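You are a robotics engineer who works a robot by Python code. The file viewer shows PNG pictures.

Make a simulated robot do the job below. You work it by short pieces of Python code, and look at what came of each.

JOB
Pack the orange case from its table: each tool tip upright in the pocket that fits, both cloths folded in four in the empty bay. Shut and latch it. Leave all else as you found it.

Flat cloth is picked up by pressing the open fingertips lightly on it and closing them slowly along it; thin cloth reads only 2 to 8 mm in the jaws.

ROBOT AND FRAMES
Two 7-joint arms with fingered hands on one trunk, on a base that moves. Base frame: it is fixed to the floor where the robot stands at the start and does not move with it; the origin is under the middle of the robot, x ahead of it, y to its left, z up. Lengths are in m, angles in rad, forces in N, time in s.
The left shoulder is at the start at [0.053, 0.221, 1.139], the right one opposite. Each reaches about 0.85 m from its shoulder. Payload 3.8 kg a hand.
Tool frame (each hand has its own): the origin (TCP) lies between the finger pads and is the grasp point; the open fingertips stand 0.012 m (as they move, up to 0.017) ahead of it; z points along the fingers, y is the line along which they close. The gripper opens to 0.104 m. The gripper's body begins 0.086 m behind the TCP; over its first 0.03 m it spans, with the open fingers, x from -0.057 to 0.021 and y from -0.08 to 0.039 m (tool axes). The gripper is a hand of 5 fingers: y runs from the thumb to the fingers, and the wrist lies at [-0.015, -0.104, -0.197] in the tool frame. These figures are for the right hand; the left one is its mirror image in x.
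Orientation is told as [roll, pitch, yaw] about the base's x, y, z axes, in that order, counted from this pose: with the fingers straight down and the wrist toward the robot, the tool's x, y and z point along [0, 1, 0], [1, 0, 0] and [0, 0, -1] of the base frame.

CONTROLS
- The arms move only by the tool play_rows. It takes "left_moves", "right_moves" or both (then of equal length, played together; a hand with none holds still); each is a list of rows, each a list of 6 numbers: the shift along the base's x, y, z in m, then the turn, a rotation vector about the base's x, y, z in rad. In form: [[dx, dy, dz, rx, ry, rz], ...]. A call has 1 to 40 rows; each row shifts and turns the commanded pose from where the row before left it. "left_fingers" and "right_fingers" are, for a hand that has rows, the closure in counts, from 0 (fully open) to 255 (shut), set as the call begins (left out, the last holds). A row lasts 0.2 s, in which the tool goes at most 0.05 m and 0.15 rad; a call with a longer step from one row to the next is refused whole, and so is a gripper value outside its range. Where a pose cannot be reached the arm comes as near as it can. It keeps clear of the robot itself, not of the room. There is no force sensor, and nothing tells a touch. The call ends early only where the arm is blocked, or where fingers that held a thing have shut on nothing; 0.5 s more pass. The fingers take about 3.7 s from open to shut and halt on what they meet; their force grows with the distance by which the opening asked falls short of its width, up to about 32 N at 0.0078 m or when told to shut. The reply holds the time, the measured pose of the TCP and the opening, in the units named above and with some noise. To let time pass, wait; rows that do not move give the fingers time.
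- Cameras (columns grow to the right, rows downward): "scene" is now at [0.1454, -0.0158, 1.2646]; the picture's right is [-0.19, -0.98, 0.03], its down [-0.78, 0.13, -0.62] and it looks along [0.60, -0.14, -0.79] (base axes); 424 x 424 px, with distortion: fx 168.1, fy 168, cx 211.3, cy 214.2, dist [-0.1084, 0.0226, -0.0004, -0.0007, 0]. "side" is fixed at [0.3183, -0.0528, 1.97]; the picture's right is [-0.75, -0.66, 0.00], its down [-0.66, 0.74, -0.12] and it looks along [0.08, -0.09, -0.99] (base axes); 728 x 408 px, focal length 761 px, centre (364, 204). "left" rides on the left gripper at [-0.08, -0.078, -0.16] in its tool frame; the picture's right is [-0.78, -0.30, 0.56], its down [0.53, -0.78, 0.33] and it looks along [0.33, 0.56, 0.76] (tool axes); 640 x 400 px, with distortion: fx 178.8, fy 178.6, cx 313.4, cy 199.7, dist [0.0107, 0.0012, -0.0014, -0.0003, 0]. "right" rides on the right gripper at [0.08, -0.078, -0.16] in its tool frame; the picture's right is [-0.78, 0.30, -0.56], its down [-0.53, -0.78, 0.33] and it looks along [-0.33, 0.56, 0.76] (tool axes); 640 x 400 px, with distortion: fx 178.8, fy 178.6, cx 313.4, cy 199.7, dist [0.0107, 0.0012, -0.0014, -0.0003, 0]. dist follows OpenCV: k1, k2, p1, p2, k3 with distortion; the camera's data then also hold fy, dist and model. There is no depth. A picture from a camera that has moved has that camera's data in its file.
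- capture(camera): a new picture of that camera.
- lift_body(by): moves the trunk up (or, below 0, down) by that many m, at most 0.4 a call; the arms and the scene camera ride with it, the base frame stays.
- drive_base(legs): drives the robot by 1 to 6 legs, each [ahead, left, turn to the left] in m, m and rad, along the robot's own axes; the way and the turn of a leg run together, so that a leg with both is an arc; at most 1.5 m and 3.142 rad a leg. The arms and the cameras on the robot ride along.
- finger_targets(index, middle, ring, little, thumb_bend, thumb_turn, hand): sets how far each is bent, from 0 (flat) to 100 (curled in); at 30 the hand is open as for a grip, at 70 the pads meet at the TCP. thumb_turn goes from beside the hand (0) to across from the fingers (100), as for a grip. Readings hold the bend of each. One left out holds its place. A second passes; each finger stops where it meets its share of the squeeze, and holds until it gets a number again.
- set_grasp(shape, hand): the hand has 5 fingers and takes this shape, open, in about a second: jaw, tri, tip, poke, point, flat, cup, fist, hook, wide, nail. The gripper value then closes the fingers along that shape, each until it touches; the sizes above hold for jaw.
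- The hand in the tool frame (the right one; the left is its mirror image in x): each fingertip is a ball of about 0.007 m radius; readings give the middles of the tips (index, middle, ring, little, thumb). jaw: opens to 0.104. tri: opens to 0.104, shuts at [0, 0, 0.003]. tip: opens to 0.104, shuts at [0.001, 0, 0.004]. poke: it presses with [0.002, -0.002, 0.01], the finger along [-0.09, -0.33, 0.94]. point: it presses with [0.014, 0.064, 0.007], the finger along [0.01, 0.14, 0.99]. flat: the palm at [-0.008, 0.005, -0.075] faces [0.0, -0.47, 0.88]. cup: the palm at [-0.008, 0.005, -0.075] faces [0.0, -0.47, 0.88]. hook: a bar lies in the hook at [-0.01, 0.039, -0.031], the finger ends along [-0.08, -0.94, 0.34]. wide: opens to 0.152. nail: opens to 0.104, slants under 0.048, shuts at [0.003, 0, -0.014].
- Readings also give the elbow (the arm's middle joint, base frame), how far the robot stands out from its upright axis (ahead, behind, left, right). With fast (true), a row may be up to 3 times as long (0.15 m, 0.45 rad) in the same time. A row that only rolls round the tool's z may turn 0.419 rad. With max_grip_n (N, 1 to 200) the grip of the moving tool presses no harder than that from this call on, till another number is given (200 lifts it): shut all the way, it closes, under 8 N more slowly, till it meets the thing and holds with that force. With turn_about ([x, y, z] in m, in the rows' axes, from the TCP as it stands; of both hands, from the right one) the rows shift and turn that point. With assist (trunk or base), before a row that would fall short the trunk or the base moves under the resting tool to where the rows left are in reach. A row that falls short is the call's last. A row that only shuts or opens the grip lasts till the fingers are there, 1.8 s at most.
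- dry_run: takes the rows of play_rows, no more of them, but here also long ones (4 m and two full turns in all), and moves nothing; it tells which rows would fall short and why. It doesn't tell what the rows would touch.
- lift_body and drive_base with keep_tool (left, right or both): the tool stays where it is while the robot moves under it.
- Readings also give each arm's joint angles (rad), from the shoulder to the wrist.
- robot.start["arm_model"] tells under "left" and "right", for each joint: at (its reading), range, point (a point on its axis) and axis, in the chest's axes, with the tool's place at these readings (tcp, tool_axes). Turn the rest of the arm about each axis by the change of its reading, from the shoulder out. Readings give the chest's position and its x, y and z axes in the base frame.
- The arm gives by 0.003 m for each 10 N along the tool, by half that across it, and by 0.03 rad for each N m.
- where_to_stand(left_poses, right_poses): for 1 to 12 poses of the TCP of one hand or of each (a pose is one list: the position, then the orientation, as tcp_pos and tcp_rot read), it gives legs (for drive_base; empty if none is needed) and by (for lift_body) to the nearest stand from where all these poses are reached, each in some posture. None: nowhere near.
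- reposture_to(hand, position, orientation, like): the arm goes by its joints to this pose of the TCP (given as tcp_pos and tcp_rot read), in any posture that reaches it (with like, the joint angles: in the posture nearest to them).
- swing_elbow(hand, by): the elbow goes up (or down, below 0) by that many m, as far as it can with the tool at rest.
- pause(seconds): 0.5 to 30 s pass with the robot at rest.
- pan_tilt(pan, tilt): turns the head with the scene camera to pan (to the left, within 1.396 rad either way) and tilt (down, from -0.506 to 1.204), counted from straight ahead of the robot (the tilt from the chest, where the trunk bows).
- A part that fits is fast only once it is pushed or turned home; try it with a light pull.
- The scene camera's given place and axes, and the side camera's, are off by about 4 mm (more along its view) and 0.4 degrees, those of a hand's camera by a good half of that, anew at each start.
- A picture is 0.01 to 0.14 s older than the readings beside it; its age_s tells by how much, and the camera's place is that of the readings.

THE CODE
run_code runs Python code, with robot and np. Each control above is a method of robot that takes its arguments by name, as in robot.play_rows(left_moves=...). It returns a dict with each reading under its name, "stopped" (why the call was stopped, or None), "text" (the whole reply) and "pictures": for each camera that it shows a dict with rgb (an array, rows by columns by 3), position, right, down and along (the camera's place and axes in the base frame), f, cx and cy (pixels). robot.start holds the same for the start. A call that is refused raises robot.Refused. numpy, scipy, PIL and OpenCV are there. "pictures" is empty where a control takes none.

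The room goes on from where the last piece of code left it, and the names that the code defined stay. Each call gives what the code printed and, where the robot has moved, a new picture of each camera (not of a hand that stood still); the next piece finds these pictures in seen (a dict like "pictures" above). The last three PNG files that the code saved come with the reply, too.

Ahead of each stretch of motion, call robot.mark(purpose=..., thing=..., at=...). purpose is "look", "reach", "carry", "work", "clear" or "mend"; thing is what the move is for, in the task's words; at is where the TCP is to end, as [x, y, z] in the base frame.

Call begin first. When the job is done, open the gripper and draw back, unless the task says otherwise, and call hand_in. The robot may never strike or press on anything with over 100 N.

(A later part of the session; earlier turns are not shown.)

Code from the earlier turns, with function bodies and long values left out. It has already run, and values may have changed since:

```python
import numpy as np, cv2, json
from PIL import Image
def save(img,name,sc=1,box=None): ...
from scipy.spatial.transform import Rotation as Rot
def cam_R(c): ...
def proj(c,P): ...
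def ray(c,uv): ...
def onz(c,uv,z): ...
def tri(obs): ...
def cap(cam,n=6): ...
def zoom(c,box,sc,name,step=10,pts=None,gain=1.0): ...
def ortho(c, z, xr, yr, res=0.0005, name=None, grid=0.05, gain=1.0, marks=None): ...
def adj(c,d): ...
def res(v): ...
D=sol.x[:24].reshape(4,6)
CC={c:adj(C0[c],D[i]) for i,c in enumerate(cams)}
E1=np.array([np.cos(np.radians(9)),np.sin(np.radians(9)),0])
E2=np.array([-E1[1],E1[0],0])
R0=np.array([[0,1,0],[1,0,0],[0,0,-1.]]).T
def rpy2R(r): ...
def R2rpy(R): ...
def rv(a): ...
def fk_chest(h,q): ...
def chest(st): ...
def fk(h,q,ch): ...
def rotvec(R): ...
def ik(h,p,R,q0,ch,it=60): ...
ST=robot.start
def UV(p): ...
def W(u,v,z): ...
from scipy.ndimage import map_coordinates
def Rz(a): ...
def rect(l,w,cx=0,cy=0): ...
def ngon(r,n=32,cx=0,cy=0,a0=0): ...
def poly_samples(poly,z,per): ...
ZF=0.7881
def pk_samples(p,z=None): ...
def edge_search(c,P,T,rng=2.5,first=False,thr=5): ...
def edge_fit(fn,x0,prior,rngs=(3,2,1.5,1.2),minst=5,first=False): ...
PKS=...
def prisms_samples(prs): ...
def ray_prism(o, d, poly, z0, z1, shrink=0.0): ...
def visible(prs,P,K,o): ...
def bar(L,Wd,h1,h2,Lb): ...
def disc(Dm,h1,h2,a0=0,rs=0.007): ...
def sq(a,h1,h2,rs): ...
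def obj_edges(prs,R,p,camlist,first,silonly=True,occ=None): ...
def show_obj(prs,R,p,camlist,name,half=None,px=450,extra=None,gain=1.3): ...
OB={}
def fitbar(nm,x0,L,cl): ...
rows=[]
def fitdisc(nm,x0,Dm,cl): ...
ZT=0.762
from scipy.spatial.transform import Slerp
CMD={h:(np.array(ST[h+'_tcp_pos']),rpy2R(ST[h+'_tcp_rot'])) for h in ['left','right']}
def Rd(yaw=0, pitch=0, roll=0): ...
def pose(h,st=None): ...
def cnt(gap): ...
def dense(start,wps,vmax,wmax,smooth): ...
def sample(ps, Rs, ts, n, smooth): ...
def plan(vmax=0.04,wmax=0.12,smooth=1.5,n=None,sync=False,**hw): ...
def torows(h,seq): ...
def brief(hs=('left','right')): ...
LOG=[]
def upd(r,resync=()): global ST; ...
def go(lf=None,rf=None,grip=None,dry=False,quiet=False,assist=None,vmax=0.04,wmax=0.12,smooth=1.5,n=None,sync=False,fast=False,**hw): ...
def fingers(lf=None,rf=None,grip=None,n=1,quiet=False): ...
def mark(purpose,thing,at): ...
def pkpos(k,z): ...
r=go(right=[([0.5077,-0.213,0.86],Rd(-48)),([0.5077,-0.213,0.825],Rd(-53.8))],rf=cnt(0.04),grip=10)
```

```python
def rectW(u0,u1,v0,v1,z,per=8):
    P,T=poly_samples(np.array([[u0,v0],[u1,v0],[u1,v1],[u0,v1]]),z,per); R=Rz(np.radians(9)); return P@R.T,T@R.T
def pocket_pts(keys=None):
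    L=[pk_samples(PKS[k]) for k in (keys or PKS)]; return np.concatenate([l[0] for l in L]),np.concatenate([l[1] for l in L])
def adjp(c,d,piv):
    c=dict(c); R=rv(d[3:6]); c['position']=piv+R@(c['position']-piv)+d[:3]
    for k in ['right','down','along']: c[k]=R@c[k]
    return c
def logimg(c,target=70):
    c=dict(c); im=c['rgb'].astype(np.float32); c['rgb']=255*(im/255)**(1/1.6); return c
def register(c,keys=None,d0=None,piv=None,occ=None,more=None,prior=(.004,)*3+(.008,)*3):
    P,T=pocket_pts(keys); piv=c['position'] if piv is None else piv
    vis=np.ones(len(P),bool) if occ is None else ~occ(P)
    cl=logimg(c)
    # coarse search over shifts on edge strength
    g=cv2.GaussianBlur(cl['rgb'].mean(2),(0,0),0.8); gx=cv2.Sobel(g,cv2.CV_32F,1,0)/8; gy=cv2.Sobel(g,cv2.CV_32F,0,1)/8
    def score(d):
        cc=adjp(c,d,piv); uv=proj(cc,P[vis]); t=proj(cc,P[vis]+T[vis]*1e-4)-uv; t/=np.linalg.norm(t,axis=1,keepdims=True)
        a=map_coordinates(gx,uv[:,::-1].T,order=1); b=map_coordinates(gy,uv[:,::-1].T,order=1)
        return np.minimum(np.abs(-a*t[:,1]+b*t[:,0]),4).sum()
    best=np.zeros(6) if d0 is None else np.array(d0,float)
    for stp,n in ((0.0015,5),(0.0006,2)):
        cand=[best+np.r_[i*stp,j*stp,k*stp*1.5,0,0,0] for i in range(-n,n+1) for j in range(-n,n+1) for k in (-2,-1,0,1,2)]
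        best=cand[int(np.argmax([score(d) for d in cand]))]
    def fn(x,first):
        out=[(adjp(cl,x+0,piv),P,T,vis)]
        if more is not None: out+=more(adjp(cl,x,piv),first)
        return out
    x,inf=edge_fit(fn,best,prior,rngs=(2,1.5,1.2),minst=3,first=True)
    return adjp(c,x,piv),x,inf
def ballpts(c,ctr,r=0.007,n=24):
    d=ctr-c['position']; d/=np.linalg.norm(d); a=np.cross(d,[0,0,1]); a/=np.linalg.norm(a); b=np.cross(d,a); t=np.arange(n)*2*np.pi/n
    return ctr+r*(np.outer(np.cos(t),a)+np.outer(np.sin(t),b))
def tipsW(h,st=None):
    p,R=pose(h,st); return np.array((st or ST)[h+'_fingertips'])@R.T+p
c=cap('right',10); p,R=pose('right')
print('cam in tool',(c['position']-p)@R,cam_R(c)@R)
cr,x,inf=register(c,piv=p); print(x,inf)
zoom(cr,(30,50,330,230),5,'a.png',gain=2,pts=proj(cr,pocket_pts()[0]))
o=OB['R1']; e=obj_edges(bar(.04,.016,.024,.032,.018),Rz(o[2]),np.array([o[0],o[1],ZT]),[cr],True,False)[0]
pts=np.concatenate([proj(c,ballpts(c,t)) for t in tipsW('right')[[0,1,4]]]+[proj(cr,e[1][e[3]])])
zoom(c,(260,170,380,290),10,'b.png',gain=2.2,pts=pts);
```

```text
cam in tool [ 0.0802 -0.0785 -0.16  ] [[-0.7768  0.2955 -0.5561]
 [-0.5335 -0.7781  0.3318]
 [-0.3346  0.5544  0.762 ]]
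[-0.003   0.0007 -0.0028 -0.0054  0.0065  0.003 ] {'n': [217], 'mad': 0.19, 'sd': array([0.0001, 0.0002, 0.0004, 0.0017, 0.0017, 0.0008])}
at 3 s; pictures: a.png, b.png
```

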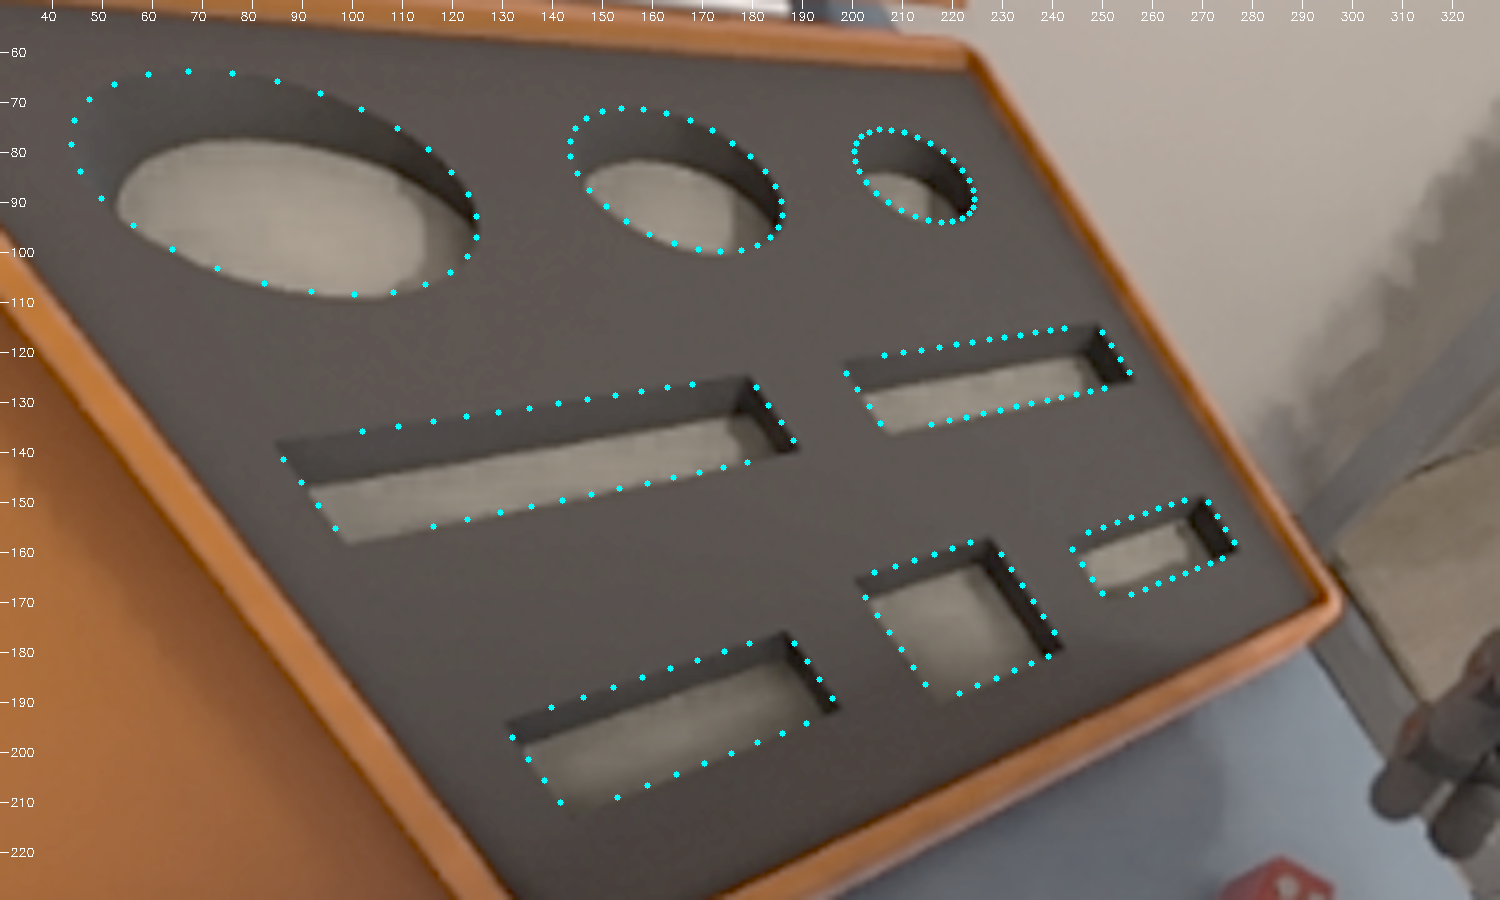

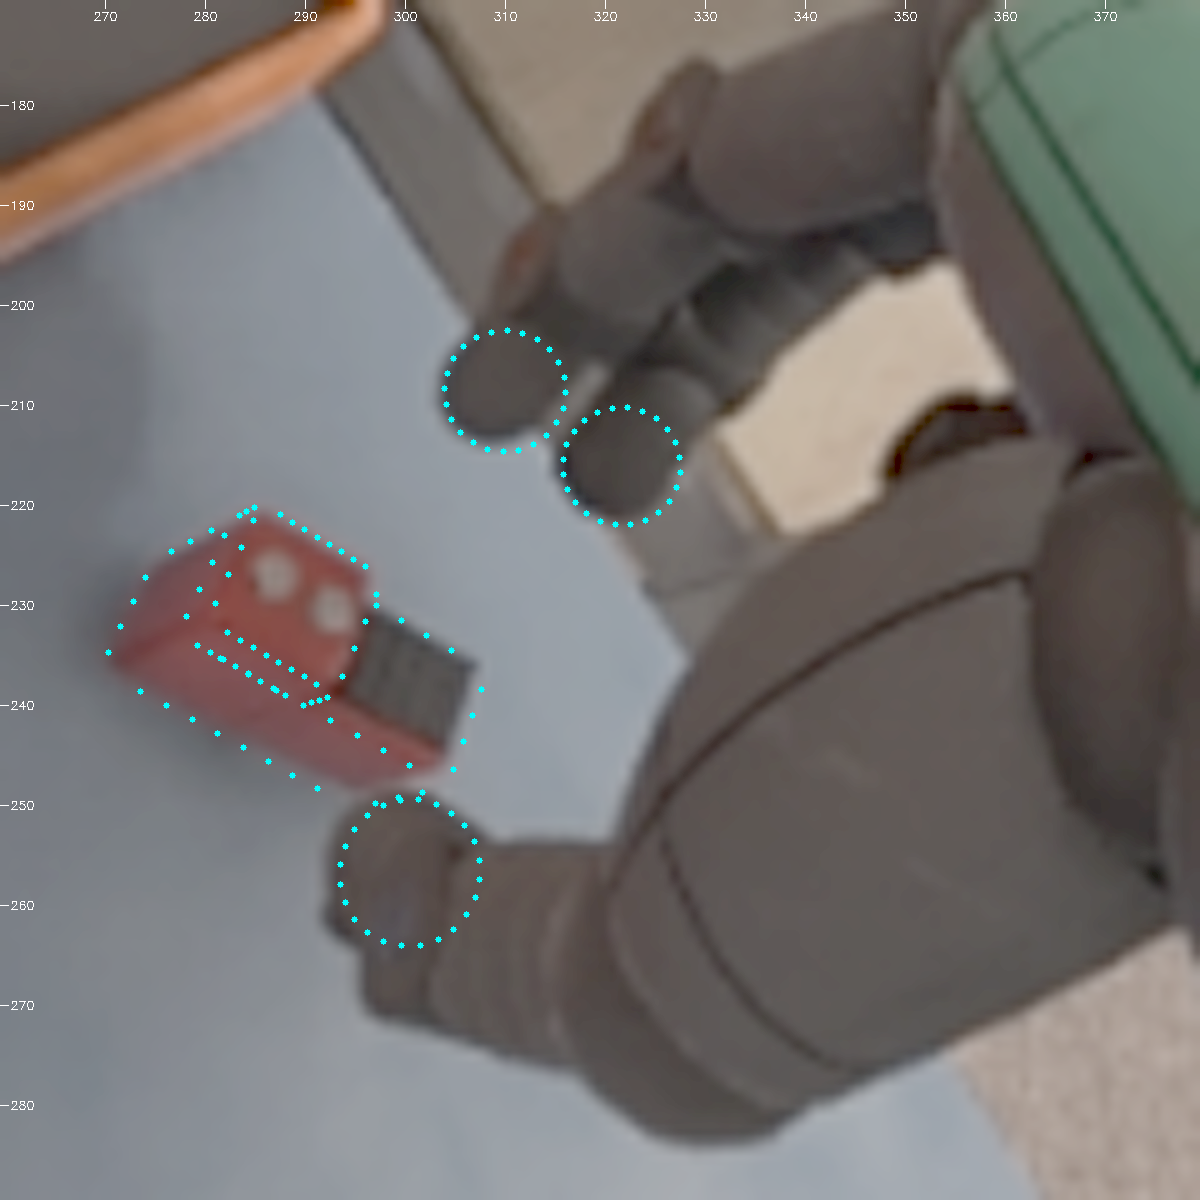

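```python
OFF={'right':x[:3].copy(),'left':np.zeros(3)}
def fn(y,first): return obj_edges(bar(0.04,0.016,y[3],y[4],0.018),Rz(y[2]),np.array([y[0],y[1],y[5]]),[logimg(cr),CC['right'],CC['side']],first)
y,inf=edge_fit(fn,[*OB['R1'][:3],0.024,0.032,ZT],[.003,.003,.1,.003,.003,.001],rngs=(2,1.5,1.2),minst=8); print(y,np.degrees(y[2]),inf)
yaw=np.degrees(y[2])-90
tgt=np.array([y[0],y[1],ZT+0.019+0.0035])+0.002*np.array([np.cos(y[2]),np.sin(y[2]),0])-OFF['right']
mark('reach','red tool tip',tgt)
go(right=[(tgt+[0,0,0.02],Rd(yaw),0.02),(tgt,Rd(yaw),0.015)],rf=cnt(0.032))
cg0=cap('right',6); stg0=ST
fingers(rf=255,grip=10,n=3)
cg1=cap('right',6); stg1=ST
a=zoom(cg0,(265,185,355,275),7,'a.png',gain=2.2); b=zoom(cg1,(265,185,355,275),7,'a.png',gain=2.2); Image.fromarray(np.hstack([a,b])).save('a.png')
```

```text
[ 0.5078 -0.2132  0.6501  0.0195  0.0293  0.7636] 37.2481799090087 {'n': [38, 40, 41], 'mad': 0.23, 'sd': array([0.0001, 0.0001, 0.0076, 0.0007, 0.0005, 0.0004])}
right tcp [ 0.5122 -0.2129  0.7875] uv [ 0.4726 -0.2904] rpy [ -0.2   0.  -53. ] err mm [-0.2 -0.2  0.2] gap 0.031 elb [ 0.3049 -0.3632  1.1861] v=-0.406 q [-1.161, 2.564, 0.791, 1.841, 1.065, -1.307, 2.344]
t 4.7 chest [0.0132, -0.0002, 1.1455] base [-0.0005, 0.0019, 0.001] stopped: None
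right gap 0.0108 bend [64.0, 65.0, 100.0, 100.0, 67.0, 100.0] tips [[0.0078, 0.0143, 0.004], [-0.0083, 0.0132, 0.0037], [-0.0243, -0.0063, -0.0634], [-0.0356, -0.0067, -0.068], [0.0004, -0.012, 0.0037]] err [-0.2 -0.4  0.4] t 6.8 None
at 7 s; pictures: scene, right, side, a.png
```

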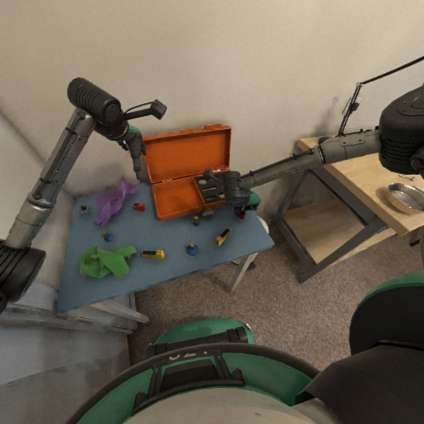

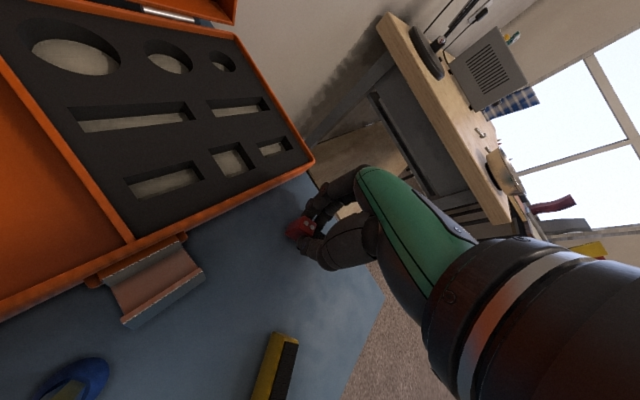

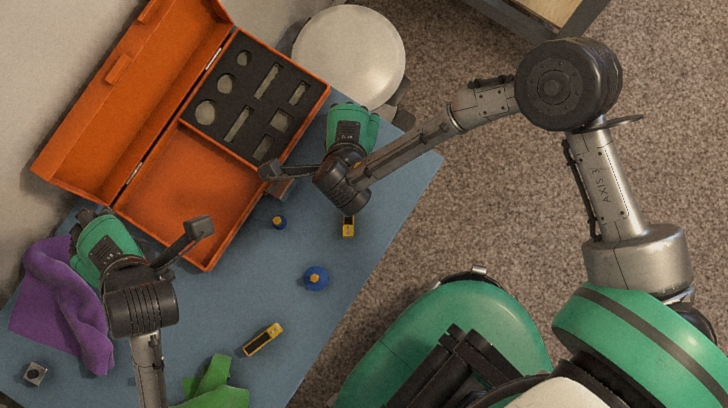

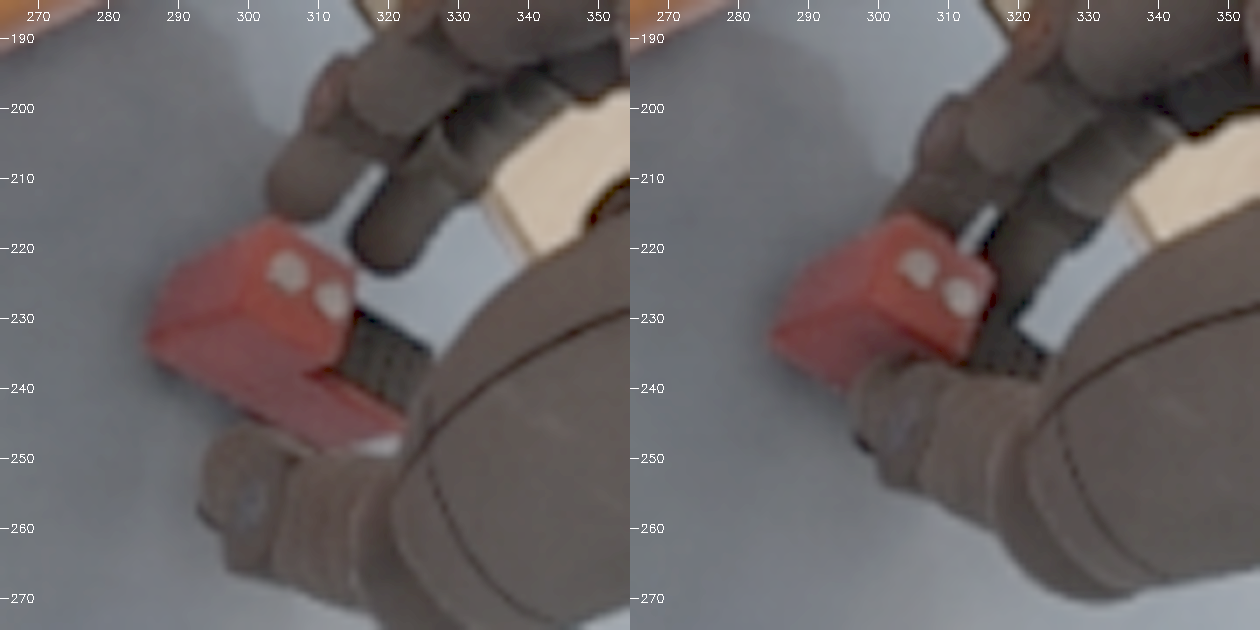

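```python
p0=CMD['right'][0]
hov=pkpos('RR',ZF+0.008+0.0225)+0.002*E2-OFF['right']
mark('carry','red tool tip',hov-[0,0,0.018])
go(right=[(p0+[0,0,0.045],None,0.03),(hov+[0,0,0.012],Rd(9)),(hov,None,0.015)])
c=cap('right',10); cl=cap('left',10); p,R=pose('right')
HANDMASK={'right':np.array([(294,240),(298,234.5),(312,236),(323,237),(325,229),(334,219),(320,232),(316,222),(311,216),(301,213),(301,200),(310,185),(330,170),(365,160),(640,240),(640,400),(420,400),(318,277),(314,263),(300,258),(294,249)],np.float32)}
cr,x,inf=register(c,piv=p,d0=np.r_[OFF['right'],0,0,0]); print(x,inf)
zoom(cr,(255,175,355,275),9,'a.png',gain=2.0,pts=proj(cr,pocket_pts()[0]))
zoom(cl,(500,40,640,180),7,'b.png',gain=1.5,pts=proj(adj(cl,D[2]),pocket_pts()[0]));
```

```text
right tcp [ 0.6143 -0.2168  0.8214] uv [ 0.5728 -0.3102] rpy [ 0.2 -0.2  9. ] err mm [-0.6  0.  -0. ] gap 0.0108 elb [ 0.2821 -0.393   1.2042] v=-0.432 q [-1.052, 2.45, 0.679, 1.593, 1.187, -0.457, 1.08]
t 9.8 chest [0.0134, -0.0002, 1.1454] base [-0.0005, 0.0019, 0.001] stopped: None
[-0.0016  0.0017 -0.0036 -0.0119  0.0061  0.0019] {'n': [213], 'mad': 0.12, 'sd': array([0.0001, 0.0001, 0.0004, 0.0023, 0.0022, 0.0011])}
at 10 s; pictures: scene, right, side, a.png, b.png
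```

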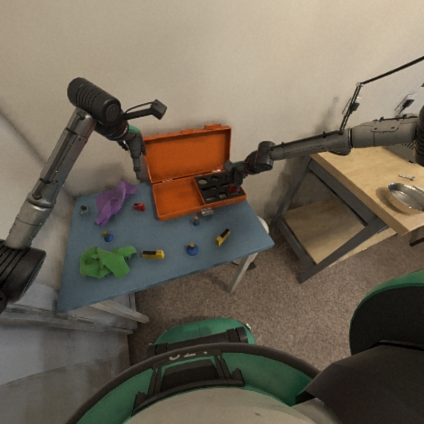

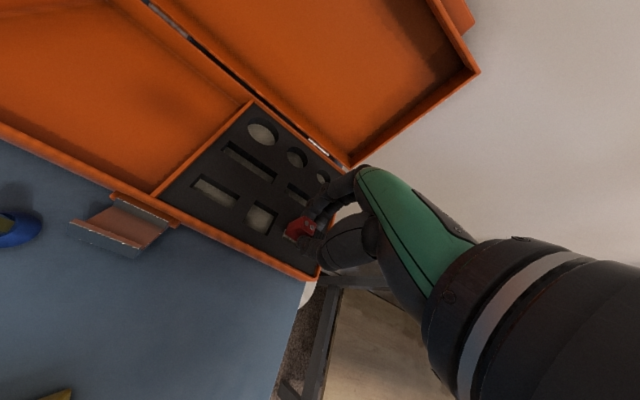

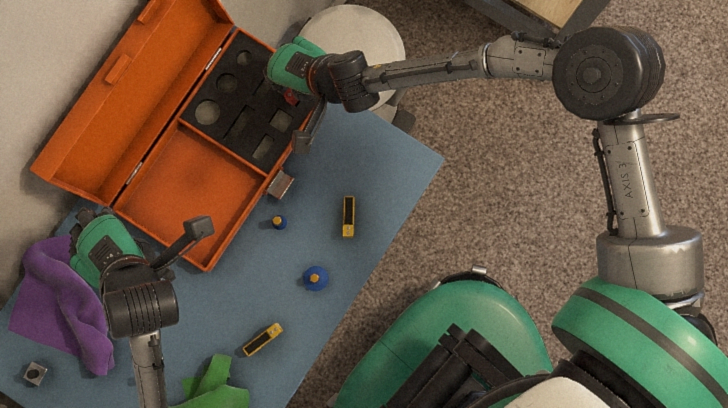

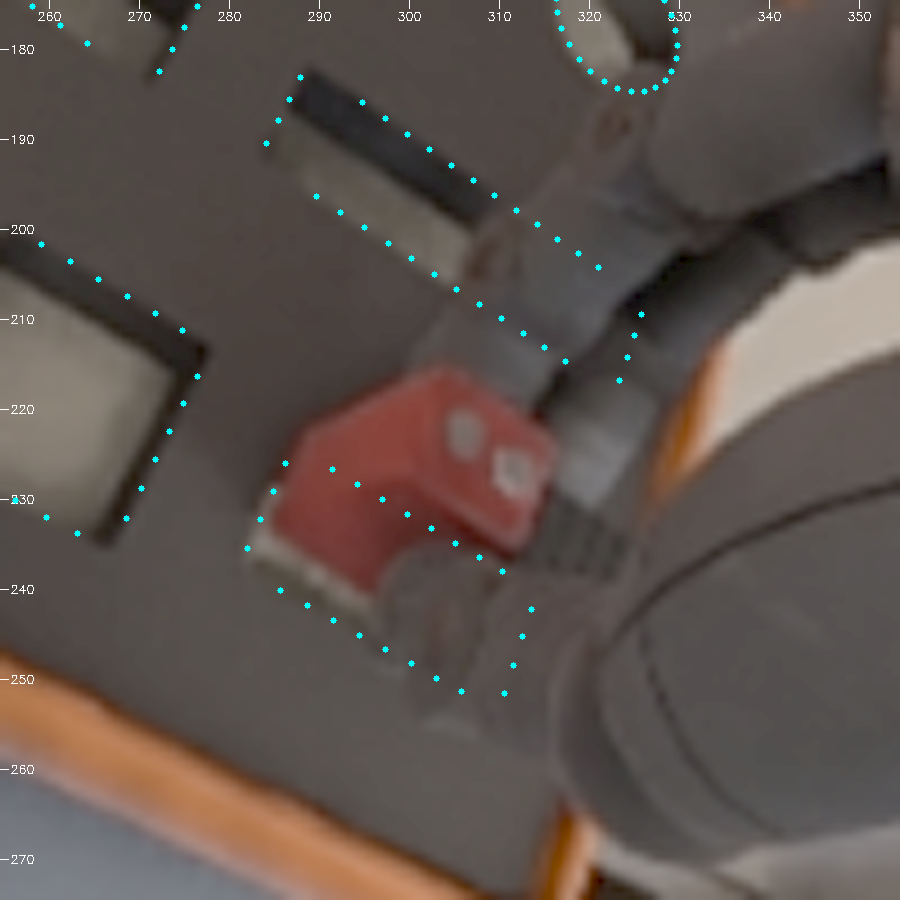

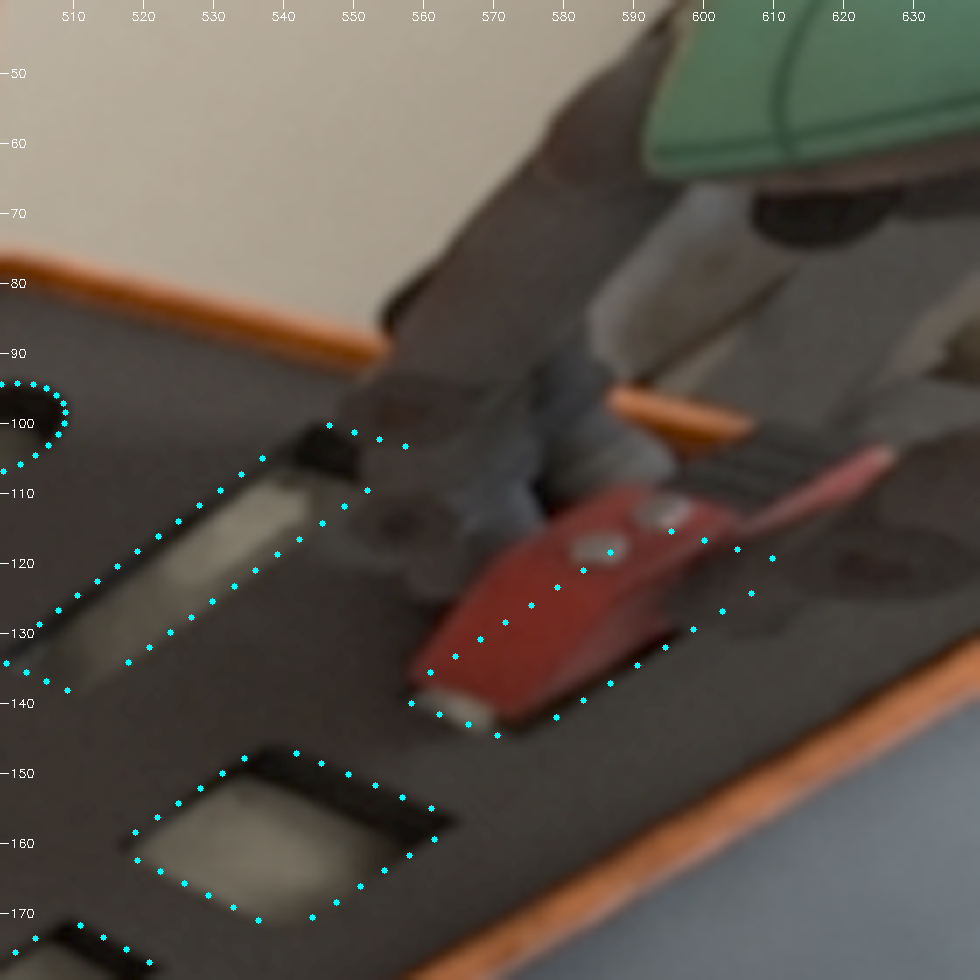

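```python
def chroma(c,kind):
    c=dict(c); im=c['rgb'].astype(np.float32); R,G,B=im[...,0],im[...,1],im[...,2]
    f={'red':R-(G+B)/2,'yellow':(R+G)/2-B,'blue':B-(R+G)/2}[kind]
    c['rgb']=np.repeat((f*1.2)[...,None],3,2); return c
def segdist(o,P,a,b):
    # least distance between rays o->P and the segment a-b (sampled), only where it lies nearer than P
    best=np.full(len(P),9.); d=P-o; L=np.linalg.norm(d,axis=1); d=d/L[:,None]
    for t in np.linspace(0,1,8):
        q=a+(b-a)*t-o; s=np.minimum(d@q,L-0.004); best=np.minimum(best,np.linalg.norm(q-d*s[:,None],axis=1))
    return best
def handocc(h,off=None,st=None,hsc=1.0):
    st=st or ST; p,R=pose(h,st); p=p+(OFF[h] if off is None else off); tp=np.array(st[h+'_fingertips']); caps=[]
    t=tp[4]; caps+=[(t,t+[0,-0.022,-0.012],0.0105),(t+[0,-0.022,-0.012],np.array([0,-0.035,-0.045]),0.015),(np.array([0,-0.035,-0.045]),np.array([0,-0.03,-0.09]),0.022)]
    for i in (0,1):
        t=tp[i]; caps+=[(t,t+[0,0.018,-0.012],0.0085),(t+[0,0.018,-0.012],np.array([t[0],0.04,-0.05]),0.011)]
    caps=[(R@a+p,R@b+p,r) for a,b,r in caps]
    def occ(c,P):
        m=np.zeros(len(P),bool)
        for a,b,r in caps: m|=segdist(c['position'],P,a,b)<r*hsc
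        return m
    return occ
# model of the red tip from the views in which it stood on the table
p_,_=pose('right',stg0); cg0r,xg,_=register(cg0,piv=p_,d0=np.r_[OFF['right'],0,0,0]); print('offset at grasp',xg)
oc=handocc('right',xg[:3],stg0)
def fn(y,first): 
    prs=bar(y[6],y[7],y[3],y[4],y[5]); a=(prs,Rz(y[2]),np.array([y[0],y[1],y[8]]))
    return obj_edges(*a,[chroma(cg0r,'red')],first,occ=oc)+obj_edges(*a,[chroma(CC[k],'red') for k in ('right','side','scene')],first)
y,inf=edge_fit(fn,[.5078,-.2132,.65,.022,.031,.018,.04,.016,ZT],[.003,.003,.1,.002,.003,.001,.001,.001,.002],rngs=(2,1.5,1.2),minst=8); print(y,np.degrees(y[2]),inf)
a=show_obj(bar(y[6],y[7],y[3],y[4],y[5]),Rz(y[2]),np.array([y[0],y[1],y[8]]),[cg0r,CC['right'],CC['side']],None,gain=1.8)
RED=bar(y[6],y[7],y[3],y[4],y[5])
def heldfit(prs,kind,camlist,p0,yaw0,occ,pri=(.003,.003,.003,.06,.06,.1),silonly=True,minst=8,rngs=(3,2,1.5,1.2)):
    cl=[chroma(c,kind) if kind else logimg(c) for c in camlist]
    def fn(z,first): return obj_edges(prs,rv(z[3:6])@Rz(yaw0),p0+z[:3],cl,first,silonly,occ)
    z,inf=edge_fit(fn,np.zeros(6),pri,rngs=rngs,minst=minst)
    return p0+z[:3],rv(z[3:6])@Rz(yaw0),z,inf
clr,xl,infl=register(cl,d0=D[2],occ=lambda P:handocc('right',x[:3],hsc=1.4)(cl,P)); print('left',xl,infl)
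oc=handocc('right',x[:3]); p0=p+x[:3]-[0,0,0.0225]-0.002*E2
for cs in ([cr],[cr,clr]):
    po,Ro,z,inf=heldfit(RED,'red',cs,p0,np.radians(99),oc); print('uv',UV(po),'z',po[2],'rot deg',np.degrees(z[3:]),inf)
print(PKS['RR'])
b=show_obj(RED,Ro,po,[cr,clr,cap('side')|{k:CC['side'][k] for k in('position','right','down','along')}],None,gain=1.8)
Image.fromarray(np.vstack([a,b])).save('a.png')
```

```text
offset at grasp [-0.0029  0.001  -0.0023 -0.0059  0.0068  0.0032]
[ 0.508  -0.2133  0.669   0.0253  0.0309  0.0169  0.0397  0.0153  0.763 ] 38.33155119865814 {'n': [27, 41, 39, 38], 'mad': 0.2, 'sd': array([0.0001, 0.0001, 0.0076, 0.0008, 0.0005, 0.0003, 0.0003, 0.0002, 0.0004])}
left [-0.0024 -0.0012  0.0018 -0.0077 -0.0061  0.0035] {'n': [188], 'mad': 0.11, 'sd': array([0.0011, 0.0011, 0.001 , 0.0029, 0.0029, 0.0013])}
uv [ 0.5709 -0.3081] z 0.7959583637665787 rot deg [ 2.3988  2.9435 -0.5404] {'n': [22], 'mad': 0.08, 'sd': array([0.0009, 0.0006, 0.002 , 0.0158, 0.0209, 0.0298])}
uv [ 0.5703 -0.3077] z 0.7963723780896753 rot deg [ 2.8282  2.5798 -3.2135] {'n': [22, 27], 'mad': 0.19, 'sd': array([0.0003, 0.0003, 0.0004, 0.0121, 0.009 , 0.0101])}
(0.5705, -0.3112, 0.018, 0.042)
at 10 s; pictures: a.png
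```

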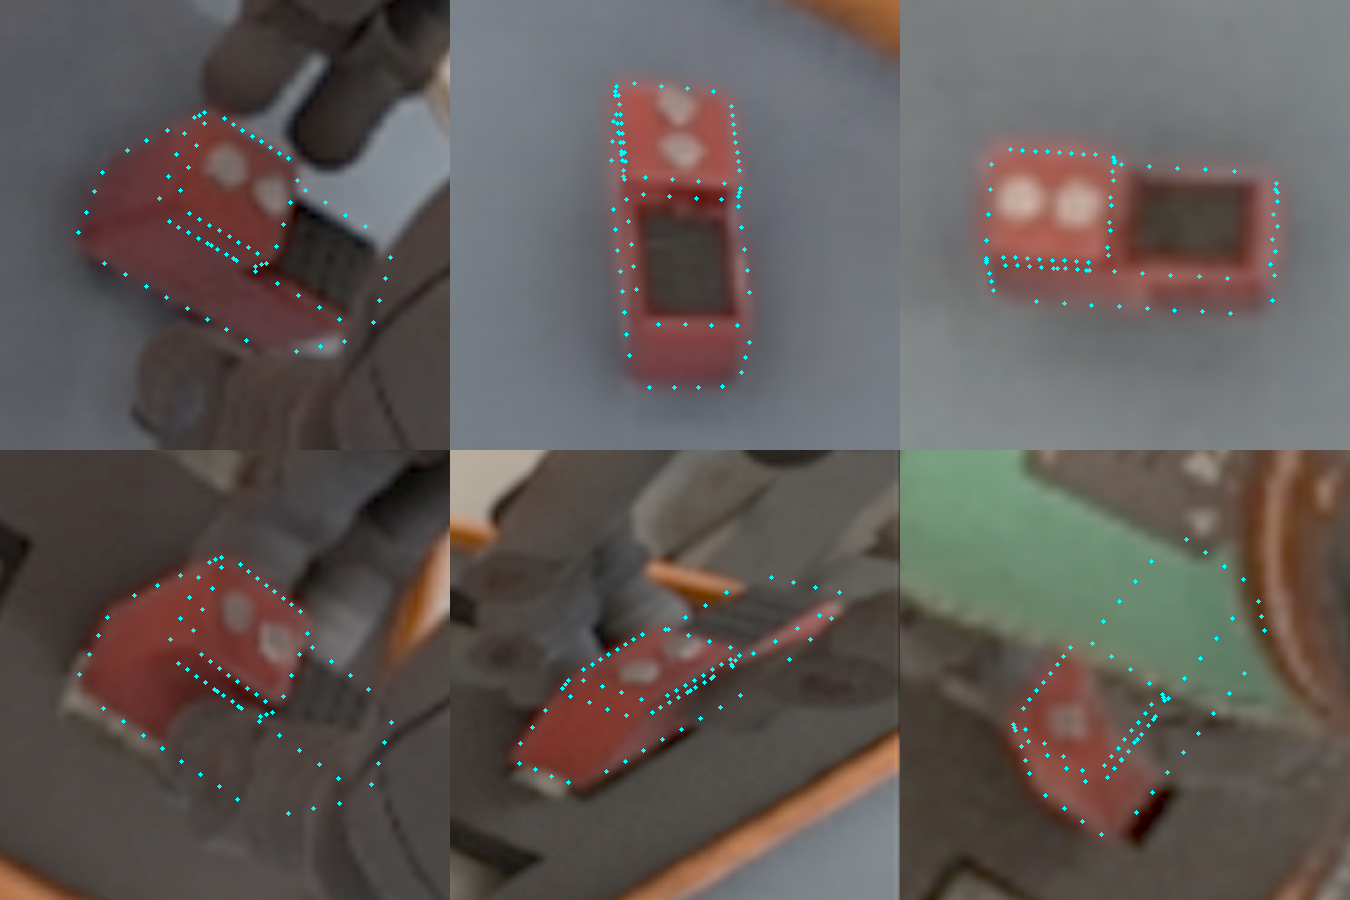

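```python
def chan(c,w):
    c=dict(c); f=c['rgb'].astype(np.float32)@np.array(w,np.float32); c['rgb']=np.repeat(f[...,None],3,2); return c
RED=bar(0.0397,0.0155,0.022,0.031,0.017)
cs_=cap('side',8); cs_.update({k:CC['side'][k] for k in('position','right','down','along')})
def occ2(c,P):
    m=oc(c,P)
    if c['f']>500:
        uv=proj(c,P); m|=(uv[:,0]>291.5)&(uv[:,1]<101.5)|(uv[:,1]<92)
    return m
for nm,f in (('rgb',logimg),('red',lambda c:chroma(c,'red')),('R',lambda c:chan(c,[1.3,-.3,-.3]))):
    for cs in ([cr,clr],[cr,clr,cs_]):
        cl2=[f(k) for k in cs]
        def fn(z,first): return obj_edges(RED,rv(z[3:6])@Ro,po+z[:3],cl2,first,True,occ2)
        z,inf=edge_fit(fn,np.zeros(6),(.003,.003,.003,.06,.06,.1),rngs=(1.5,1.2,1.2),minst=8)
        print(nm,UV(po+z[:3]),(po+z[:3])[2].round(4),np.degrees(rotvec(rv(z[3:6])@Ro@Rz(np.radians(-99)))).round(1),inf['n'],inf['mad'])
```

```text
rgb [ 0.5704 -0.3078] 0.7972 [ 1.5  2.1 -2.6] [24, 30] 0.25
rgb [ 0.5702 -0.3077] 0.7973 [ 1.4  2.4 -2.8] [25, 31, 13] 0.23
red [ 0.5704 -0.3078] 0.7963 [ 2.6  2.4 -2.6] [22, 27] 0.14
red [ 0.5703 -0.3077] 0.7965 [ 2.5  2.5 -2.7] [22, 27, 13] 0.17
R [ 0.5701 -0.3076] 0.7969 [ 2.1  2.4 -3.1] [21, 26] 0.17
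R [ 0.5701 -0.3076] 0.797 [ 1.9  2.5 -3. ] [21, 26, 13] 0.12
at 10 s; pictures: none, as the robot has not moved
```

```python
def correct(h,po,Ro,pt,Rt,off,gainrot=1.0):
    # new commanded pose so that the held thing (true pose po,Ro) comes to (pt,Rt)
    p,R=CMD[h]; dR=rv(gainrot*rotvec(Rt@Ro.T)); ptrue=pose(h)[0]+off
    return p+(pt+dR@(ptrue-po)-ptrue), dR@R
po=W(0.5703,-0.3077,0.797); Ro=rv(np.radians([2.0,2.4,-2.8]))@Rz(np.radians(99))
pn,Rn=correct('right',po,Ro,pkpos('RR',ZF+0.003),Rz(np.radians(99)),x[:3]); print(pn-CMD['right'][0])
go(right=[(pn,Rn,0.01)])
def look_held(h,prs,kind,po,Ro,other=True,keys=None,name='a.png',pri=(.003,.003,.003,.05,.05,.08),rngs=(2.5,1.5,1.2)):
    p,R=pose(h); c=cap(h,10); oc0=handocc(h,hsc=1.3)
    def occP(cc):
        def f(P):
            m=oc0(cc,P)
            for poly,z0,z1 in prs:
                tin,tout=ray_prism(Ro.T@(cc['position']-po),(P-cc['position'])@Ro,poly,z0,z1,-0.002); m|=(tin<tout)&(tin<1)
            for prs2,R2,p2 in PLACED:
                for poly,z0,z1 in prs2:
                    tin,tout=ray_prism(R2.T@(cc['position']-p2),(P-cc['position'])@R2,poly,z0,z1,-0.0002); m|=(tin<tout)&(tin<1)
            return m
        return f
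    cr,x,inf=register(c,keys,piv=p,d0=np.r_[OFF[h],ROFF[h]],occ=occP(c)); OFF[h]=x[:3].copy(); print('offset',x,inf['n'],inf['mad'])
    cs=[cr]
    if other:
        o='left' if h=='right' else 'right'; c2=cap(o,10); c2r,x2,inf=register(c2,keys,piv=pose(o)[0],d0=np.r_[OFF[o],ROFF[o]],occ=occP(c2)); print('other',x2,inf['n'],inf['mad']); cs.append(c2r); OFF[o]=x2[:3].copy()
    oc=handocc(h); Z=[]
    w={'red':[1.3,-.3,-.3],'yellow':[.7,.5,-.5],'blue':[-.5,0,1.3],'grey':[.33,.33,.33]}[kind]
    for f in (logimg,lambda c:chan(c,w)):
        cl2=[f(k) for k in cs]
        def fn(z,first): return obj_edges(prs,rv(z[3:6])@Ro,po+z[:3],cl2,first,True,oc)
        z,inf=edge_fit(fn,np.zeros(6),pri,rngs=rngs,minst=6); Z.append(z)
        print(UV(po+z[:3]),(po+z[:3])[2].round(4),np.degrees(rotvec(rv(z[3:6])@Ro@Rz(np.radians(-99)))).round(1),inf['n'],inf['mad'],inf['sd'])
    z=np.mean(Z,0); po2=po+z[:3]; Ro2=rv(z[3:6])@Ro
    show_obj(prs,Ro2,po2,cs,name,px=600,gain=1.8,extra=pocket_pts()[0])
    return po2,Ro2,cs
PLACED=[]; ROFF={'right':np.array([-.008,.006,.002]),'left':D[2][3:].copy()}; OFF['right']=x[:3].copy()
po,Ro,cs=look_held('right',RED,'red',pkpos('RR',ZF+0.003),Rz(np.radians(99)))
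```

```text
[-0.0001 -0.0027 -0.0059]
right tcp [ 0.6149 -0.2197  0.8154] uv [ 0.573  -0.3132] rpy [-2.4 -2.1 11.7] err mm [ 0.2 -0.2 -0.2] gap 0.0108 elb [ 0.2812 -0.396   1.199 ] v=-0.435 q [-1.07, 2.438, 0.681, 1.611, 1.045, -0.45, 1.138]
t 10.8 chest [0.0135, -0.0003, 1.1454] base [-0.0005, 0.0019, 0.001] stopped: None
offset [-0.0014  0.0017 -0.0031 -0.0112  0.0061  0.0007] [166] 0.1
other [-0.0016 -0.002   0.0006 -0.0101 -0.0071  0.0027] [183] 0.11
[ 0.5714 -0.3112] 0.7907 [0.4 0.4 0.1] [25, 31] 0.11 [0.0002 0.0002 0.0003 0.0085 0.0096 0.0076]
[ 0.5713 -0.3114] 0.7903 [ 0.5  0.5 -0. ] [23, 29] 0.14 [0.0002 0.0002 0.0003 0.0095 0.0086 0.0078]
at 11 s; pictures: scene, right, side, a.png
```

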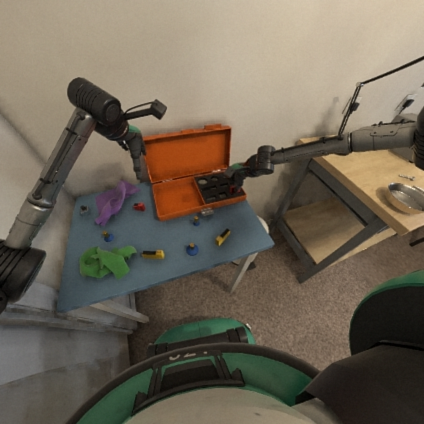

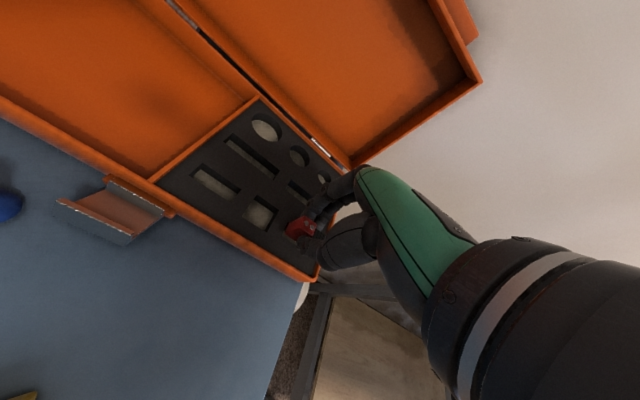

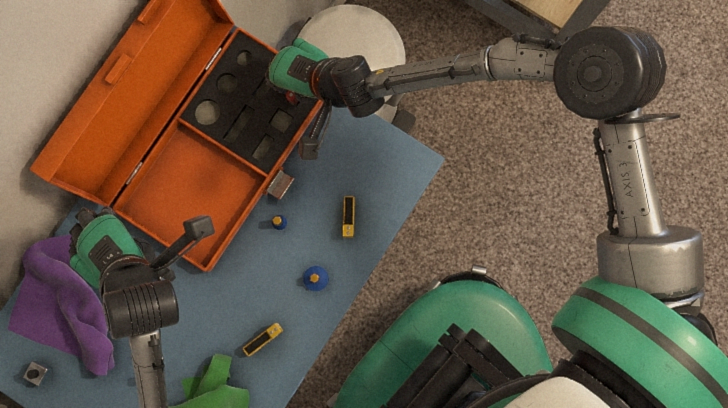

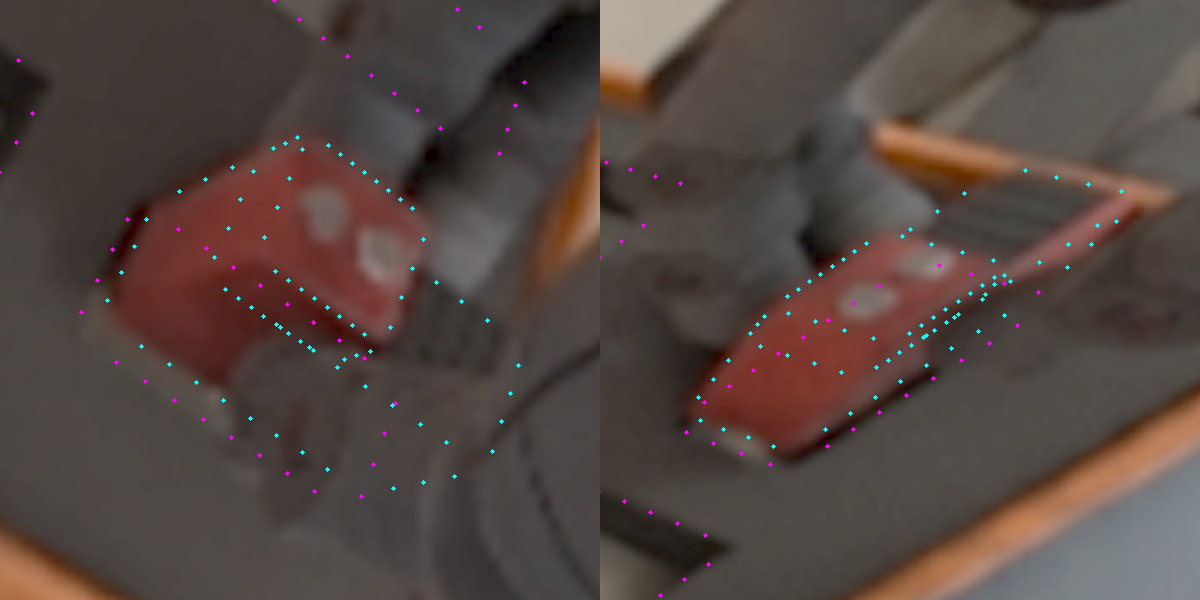

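```python
pc=CMD['right'][0]-0.0007*E1
go(right=[(pc,None,0.004),(pc-[0,0,0.0105],None,0.004)],smooth=0.8)
po,Ro,cs=look_held('right',RED,'red',pkpos('RR',ZF-0.008),Rz(np.radians(99)))
```

```text
right tcp [ 0.6139 -0.2198  0.8049] uv [ 0.572  -0.3131] rpy [-2.4 -2.1 11.7] err mm [-0.1 -0.2 -0.2] gap 0.0097 elb [ 0.2829 -0.3959  1.1921] v=-0.435 q [-1.1, 2.438, 0.689, 1.6, 1.004, -0.445, 1.168]
t 12.0 chest [0.0134, -0.0003, 1.1454] base [-0.0005, 0.0019, 0.001] stopped: None
offset [-0.0014  0.0017 -0.0032 -0.0111  0.0055  0.0012] [163] 0.1
other [-0.0015 -0.0019  0.0006 -0.0097 -0.0072  0.0026] [177] 0.1
[ 0.5706 -0.3125] 0.7799 [-2.1 -1.6 -0.5] [22, 26] 0.13 [0.0002 0.0003 0.0003 0.0116 0.0101 0.0079]
[ 0.5707 -0.3135] 0.7813 [-4.9 -2.9 -0.2] [21, 24] 0.19 [0.0002 0.0003 0.0004 0.0123 0.0106 0.0078]
at 12 s; pictures: scene, right, side, a.png
```

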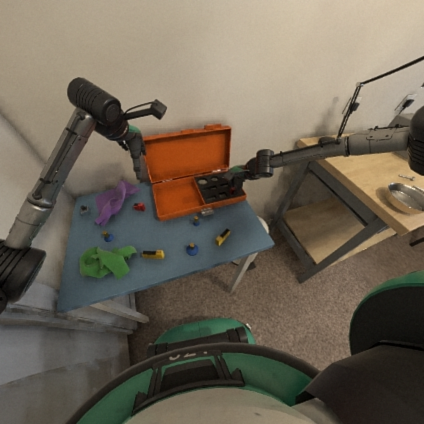

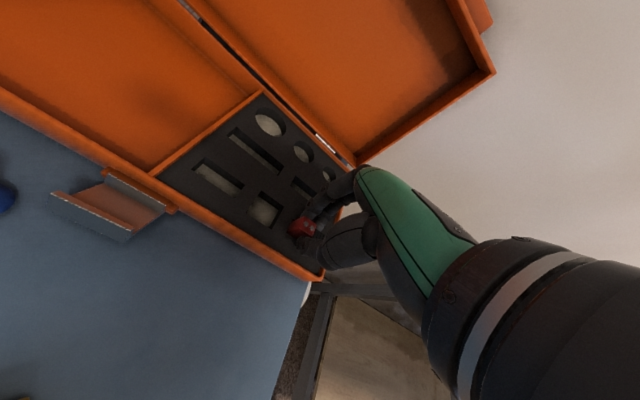

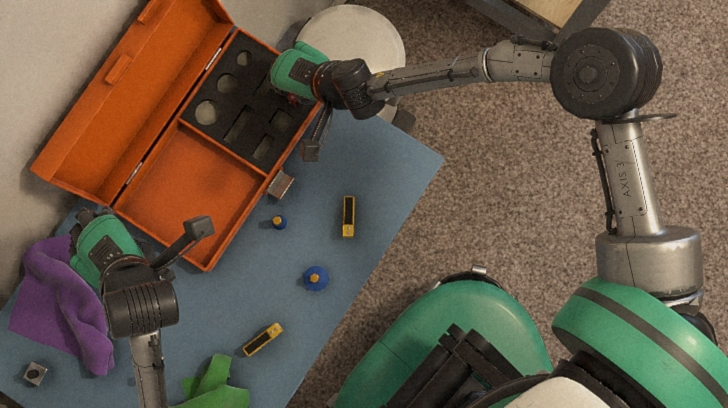

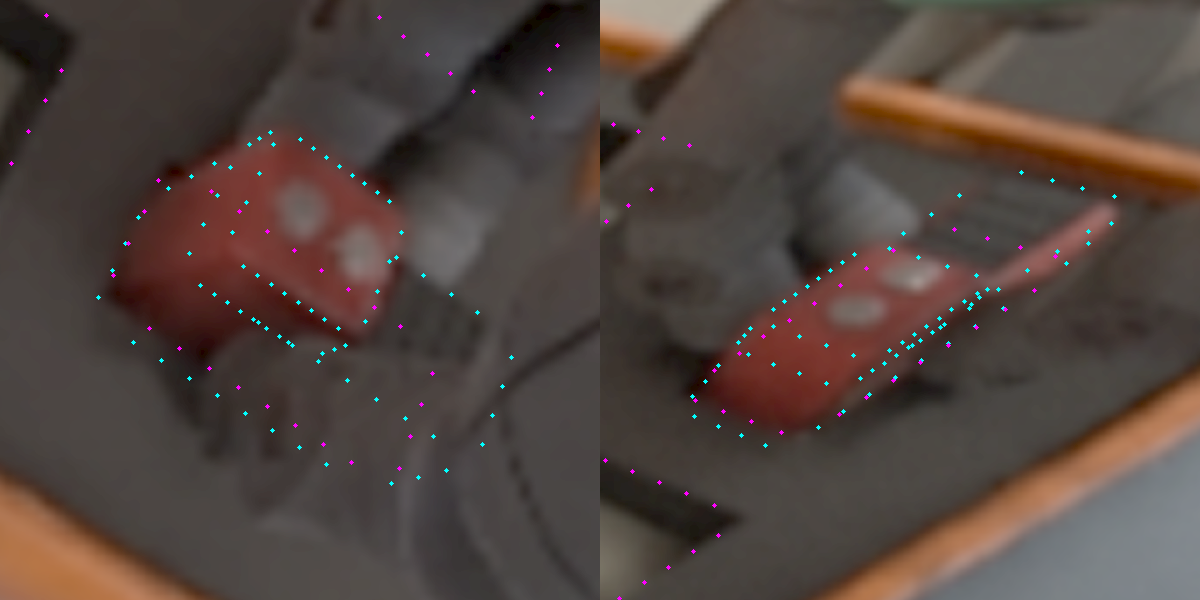

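```python
pc=CMD['right'][0]; mark('clear','red tool tip',pc+[0,0,0.04])
fingers(rf=cnt(0.028),quiet=True)
PLACED.append((RED,Rz(np.radians(99)),pkpos('RR',ZF-0.012)))
o=OB['Y1']; yaw=np.degrees(o[2])-90
tgt=np.array([o[0],o[1],ZT+0.0225])-OFF['right']
mark('reach','yellow tool tip',tgt)
go(right=[(pc+[0,0,0.05],None,0.03),(tgt+[0.01,0,0.065],Rd(yaw-4)),(tgt+[0,0,0.035],Rd(yaw),0.025)],rf=cnt(0.034))
def reg_hand(h,keys=None):
    p,R=pose(h); c=cap(h,8); oc0=handocc(h,hsc=1.3)
    def f(P):
        m=oc0(c,P)
        for prs2,R2,p2 in PLACED:
            for poly,z0,z1 in prs2:
                tin,tout=ray_prism(R2.T@(c['position']-p2),(P-c['position'])@R2,poly,z0,z1,-0.0002); m|=(tin<tout)&(tin<1)
        return m
    cr,x,inf=register(c,keys,piv=p,d0=np.r_[OFF[h],ROFF[h]],occ=f); print('offset',x,inf['n'],inf['mad'],inf['sd'][:3]); return cr,x
cr,x=reg_hand('right')
oc=handocc('right',x[:3])
def fn(y,first): 
    prs=bar(y[6],y[7],y[3],y[4],y[5]); a=(prs,Rz(y[2]),np.array([y[0],y[1],y[8]]))
    return obj_edges(*a,[logimg(cr)],first,occ=oc)+obj_edges(*a,[logimg(CC[k]) for k in ('right','side','scene')],first)
y,inf=edge_fit(fn,[*o[:3],.022,.032,.018,.0637,.0157,ZT+.001],[.002,.002,.05,.002,.003,.001,.0005,.0005,.001],rngs=(2,1.5,1.2),minst=8); print(y,np.degrees(y[2]),inf)
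cs_=cap('side',8); cs_.update({k:CC['side'][k] for k in('position','right','down','along')}); cl=adj(cap('left',8),D[2])
a=show_obj(bar(y[6],y[7],y[3],y[4],y[5]),Rz(y[2]),np.array([y[0],y[1],y[8]]),[cr],None,gain=1.5)
b=show_obj(*PLACED[0],[cs_,cl],None,gain=1.5,extra=pocket_pts()[0])
Image.fromarray(np.hstack([a,b])).save('a.png')
```

```text
right tcp [ 0.4217 -0.1257  0.8222] uv [ 0.3968 -0.1901] rpy [-0.2  0.  40.7] err mm [-0.7 -0.2 -0.5] gap 0.0334 elb [ 0.229  -0.4451  1.208 ] v=-0.475 q [-0.92, 2.21, 0.613, 2.251, 0.785, -0.483, 1.028]
t 15.9 chest [0.0137, -0.0001, 1.1446] base [-0.0005, 0.0019, 0.001] stopped: None
offset [-0.0068 -0.0086 -0.0088 -0.012   0.0138 -0.0001] [50] 0.13 [0.0027 0.002  0.0023]
[ 0.4212 -0.1239  2.2761  0.022   0.0341  0.0177  0.0635  0.016   0.7623] 130.41154663338162 {'n': [10, 18, 35, 39], 'mad': 0.2, 'sd': array([0.0002, 0.0002, 0.0054, 0.0006, 0.0013, 0.0009, 0.0003, 0.0002, 0.0004])}
at 16 s; pictures: scene, right, side, a.png
```

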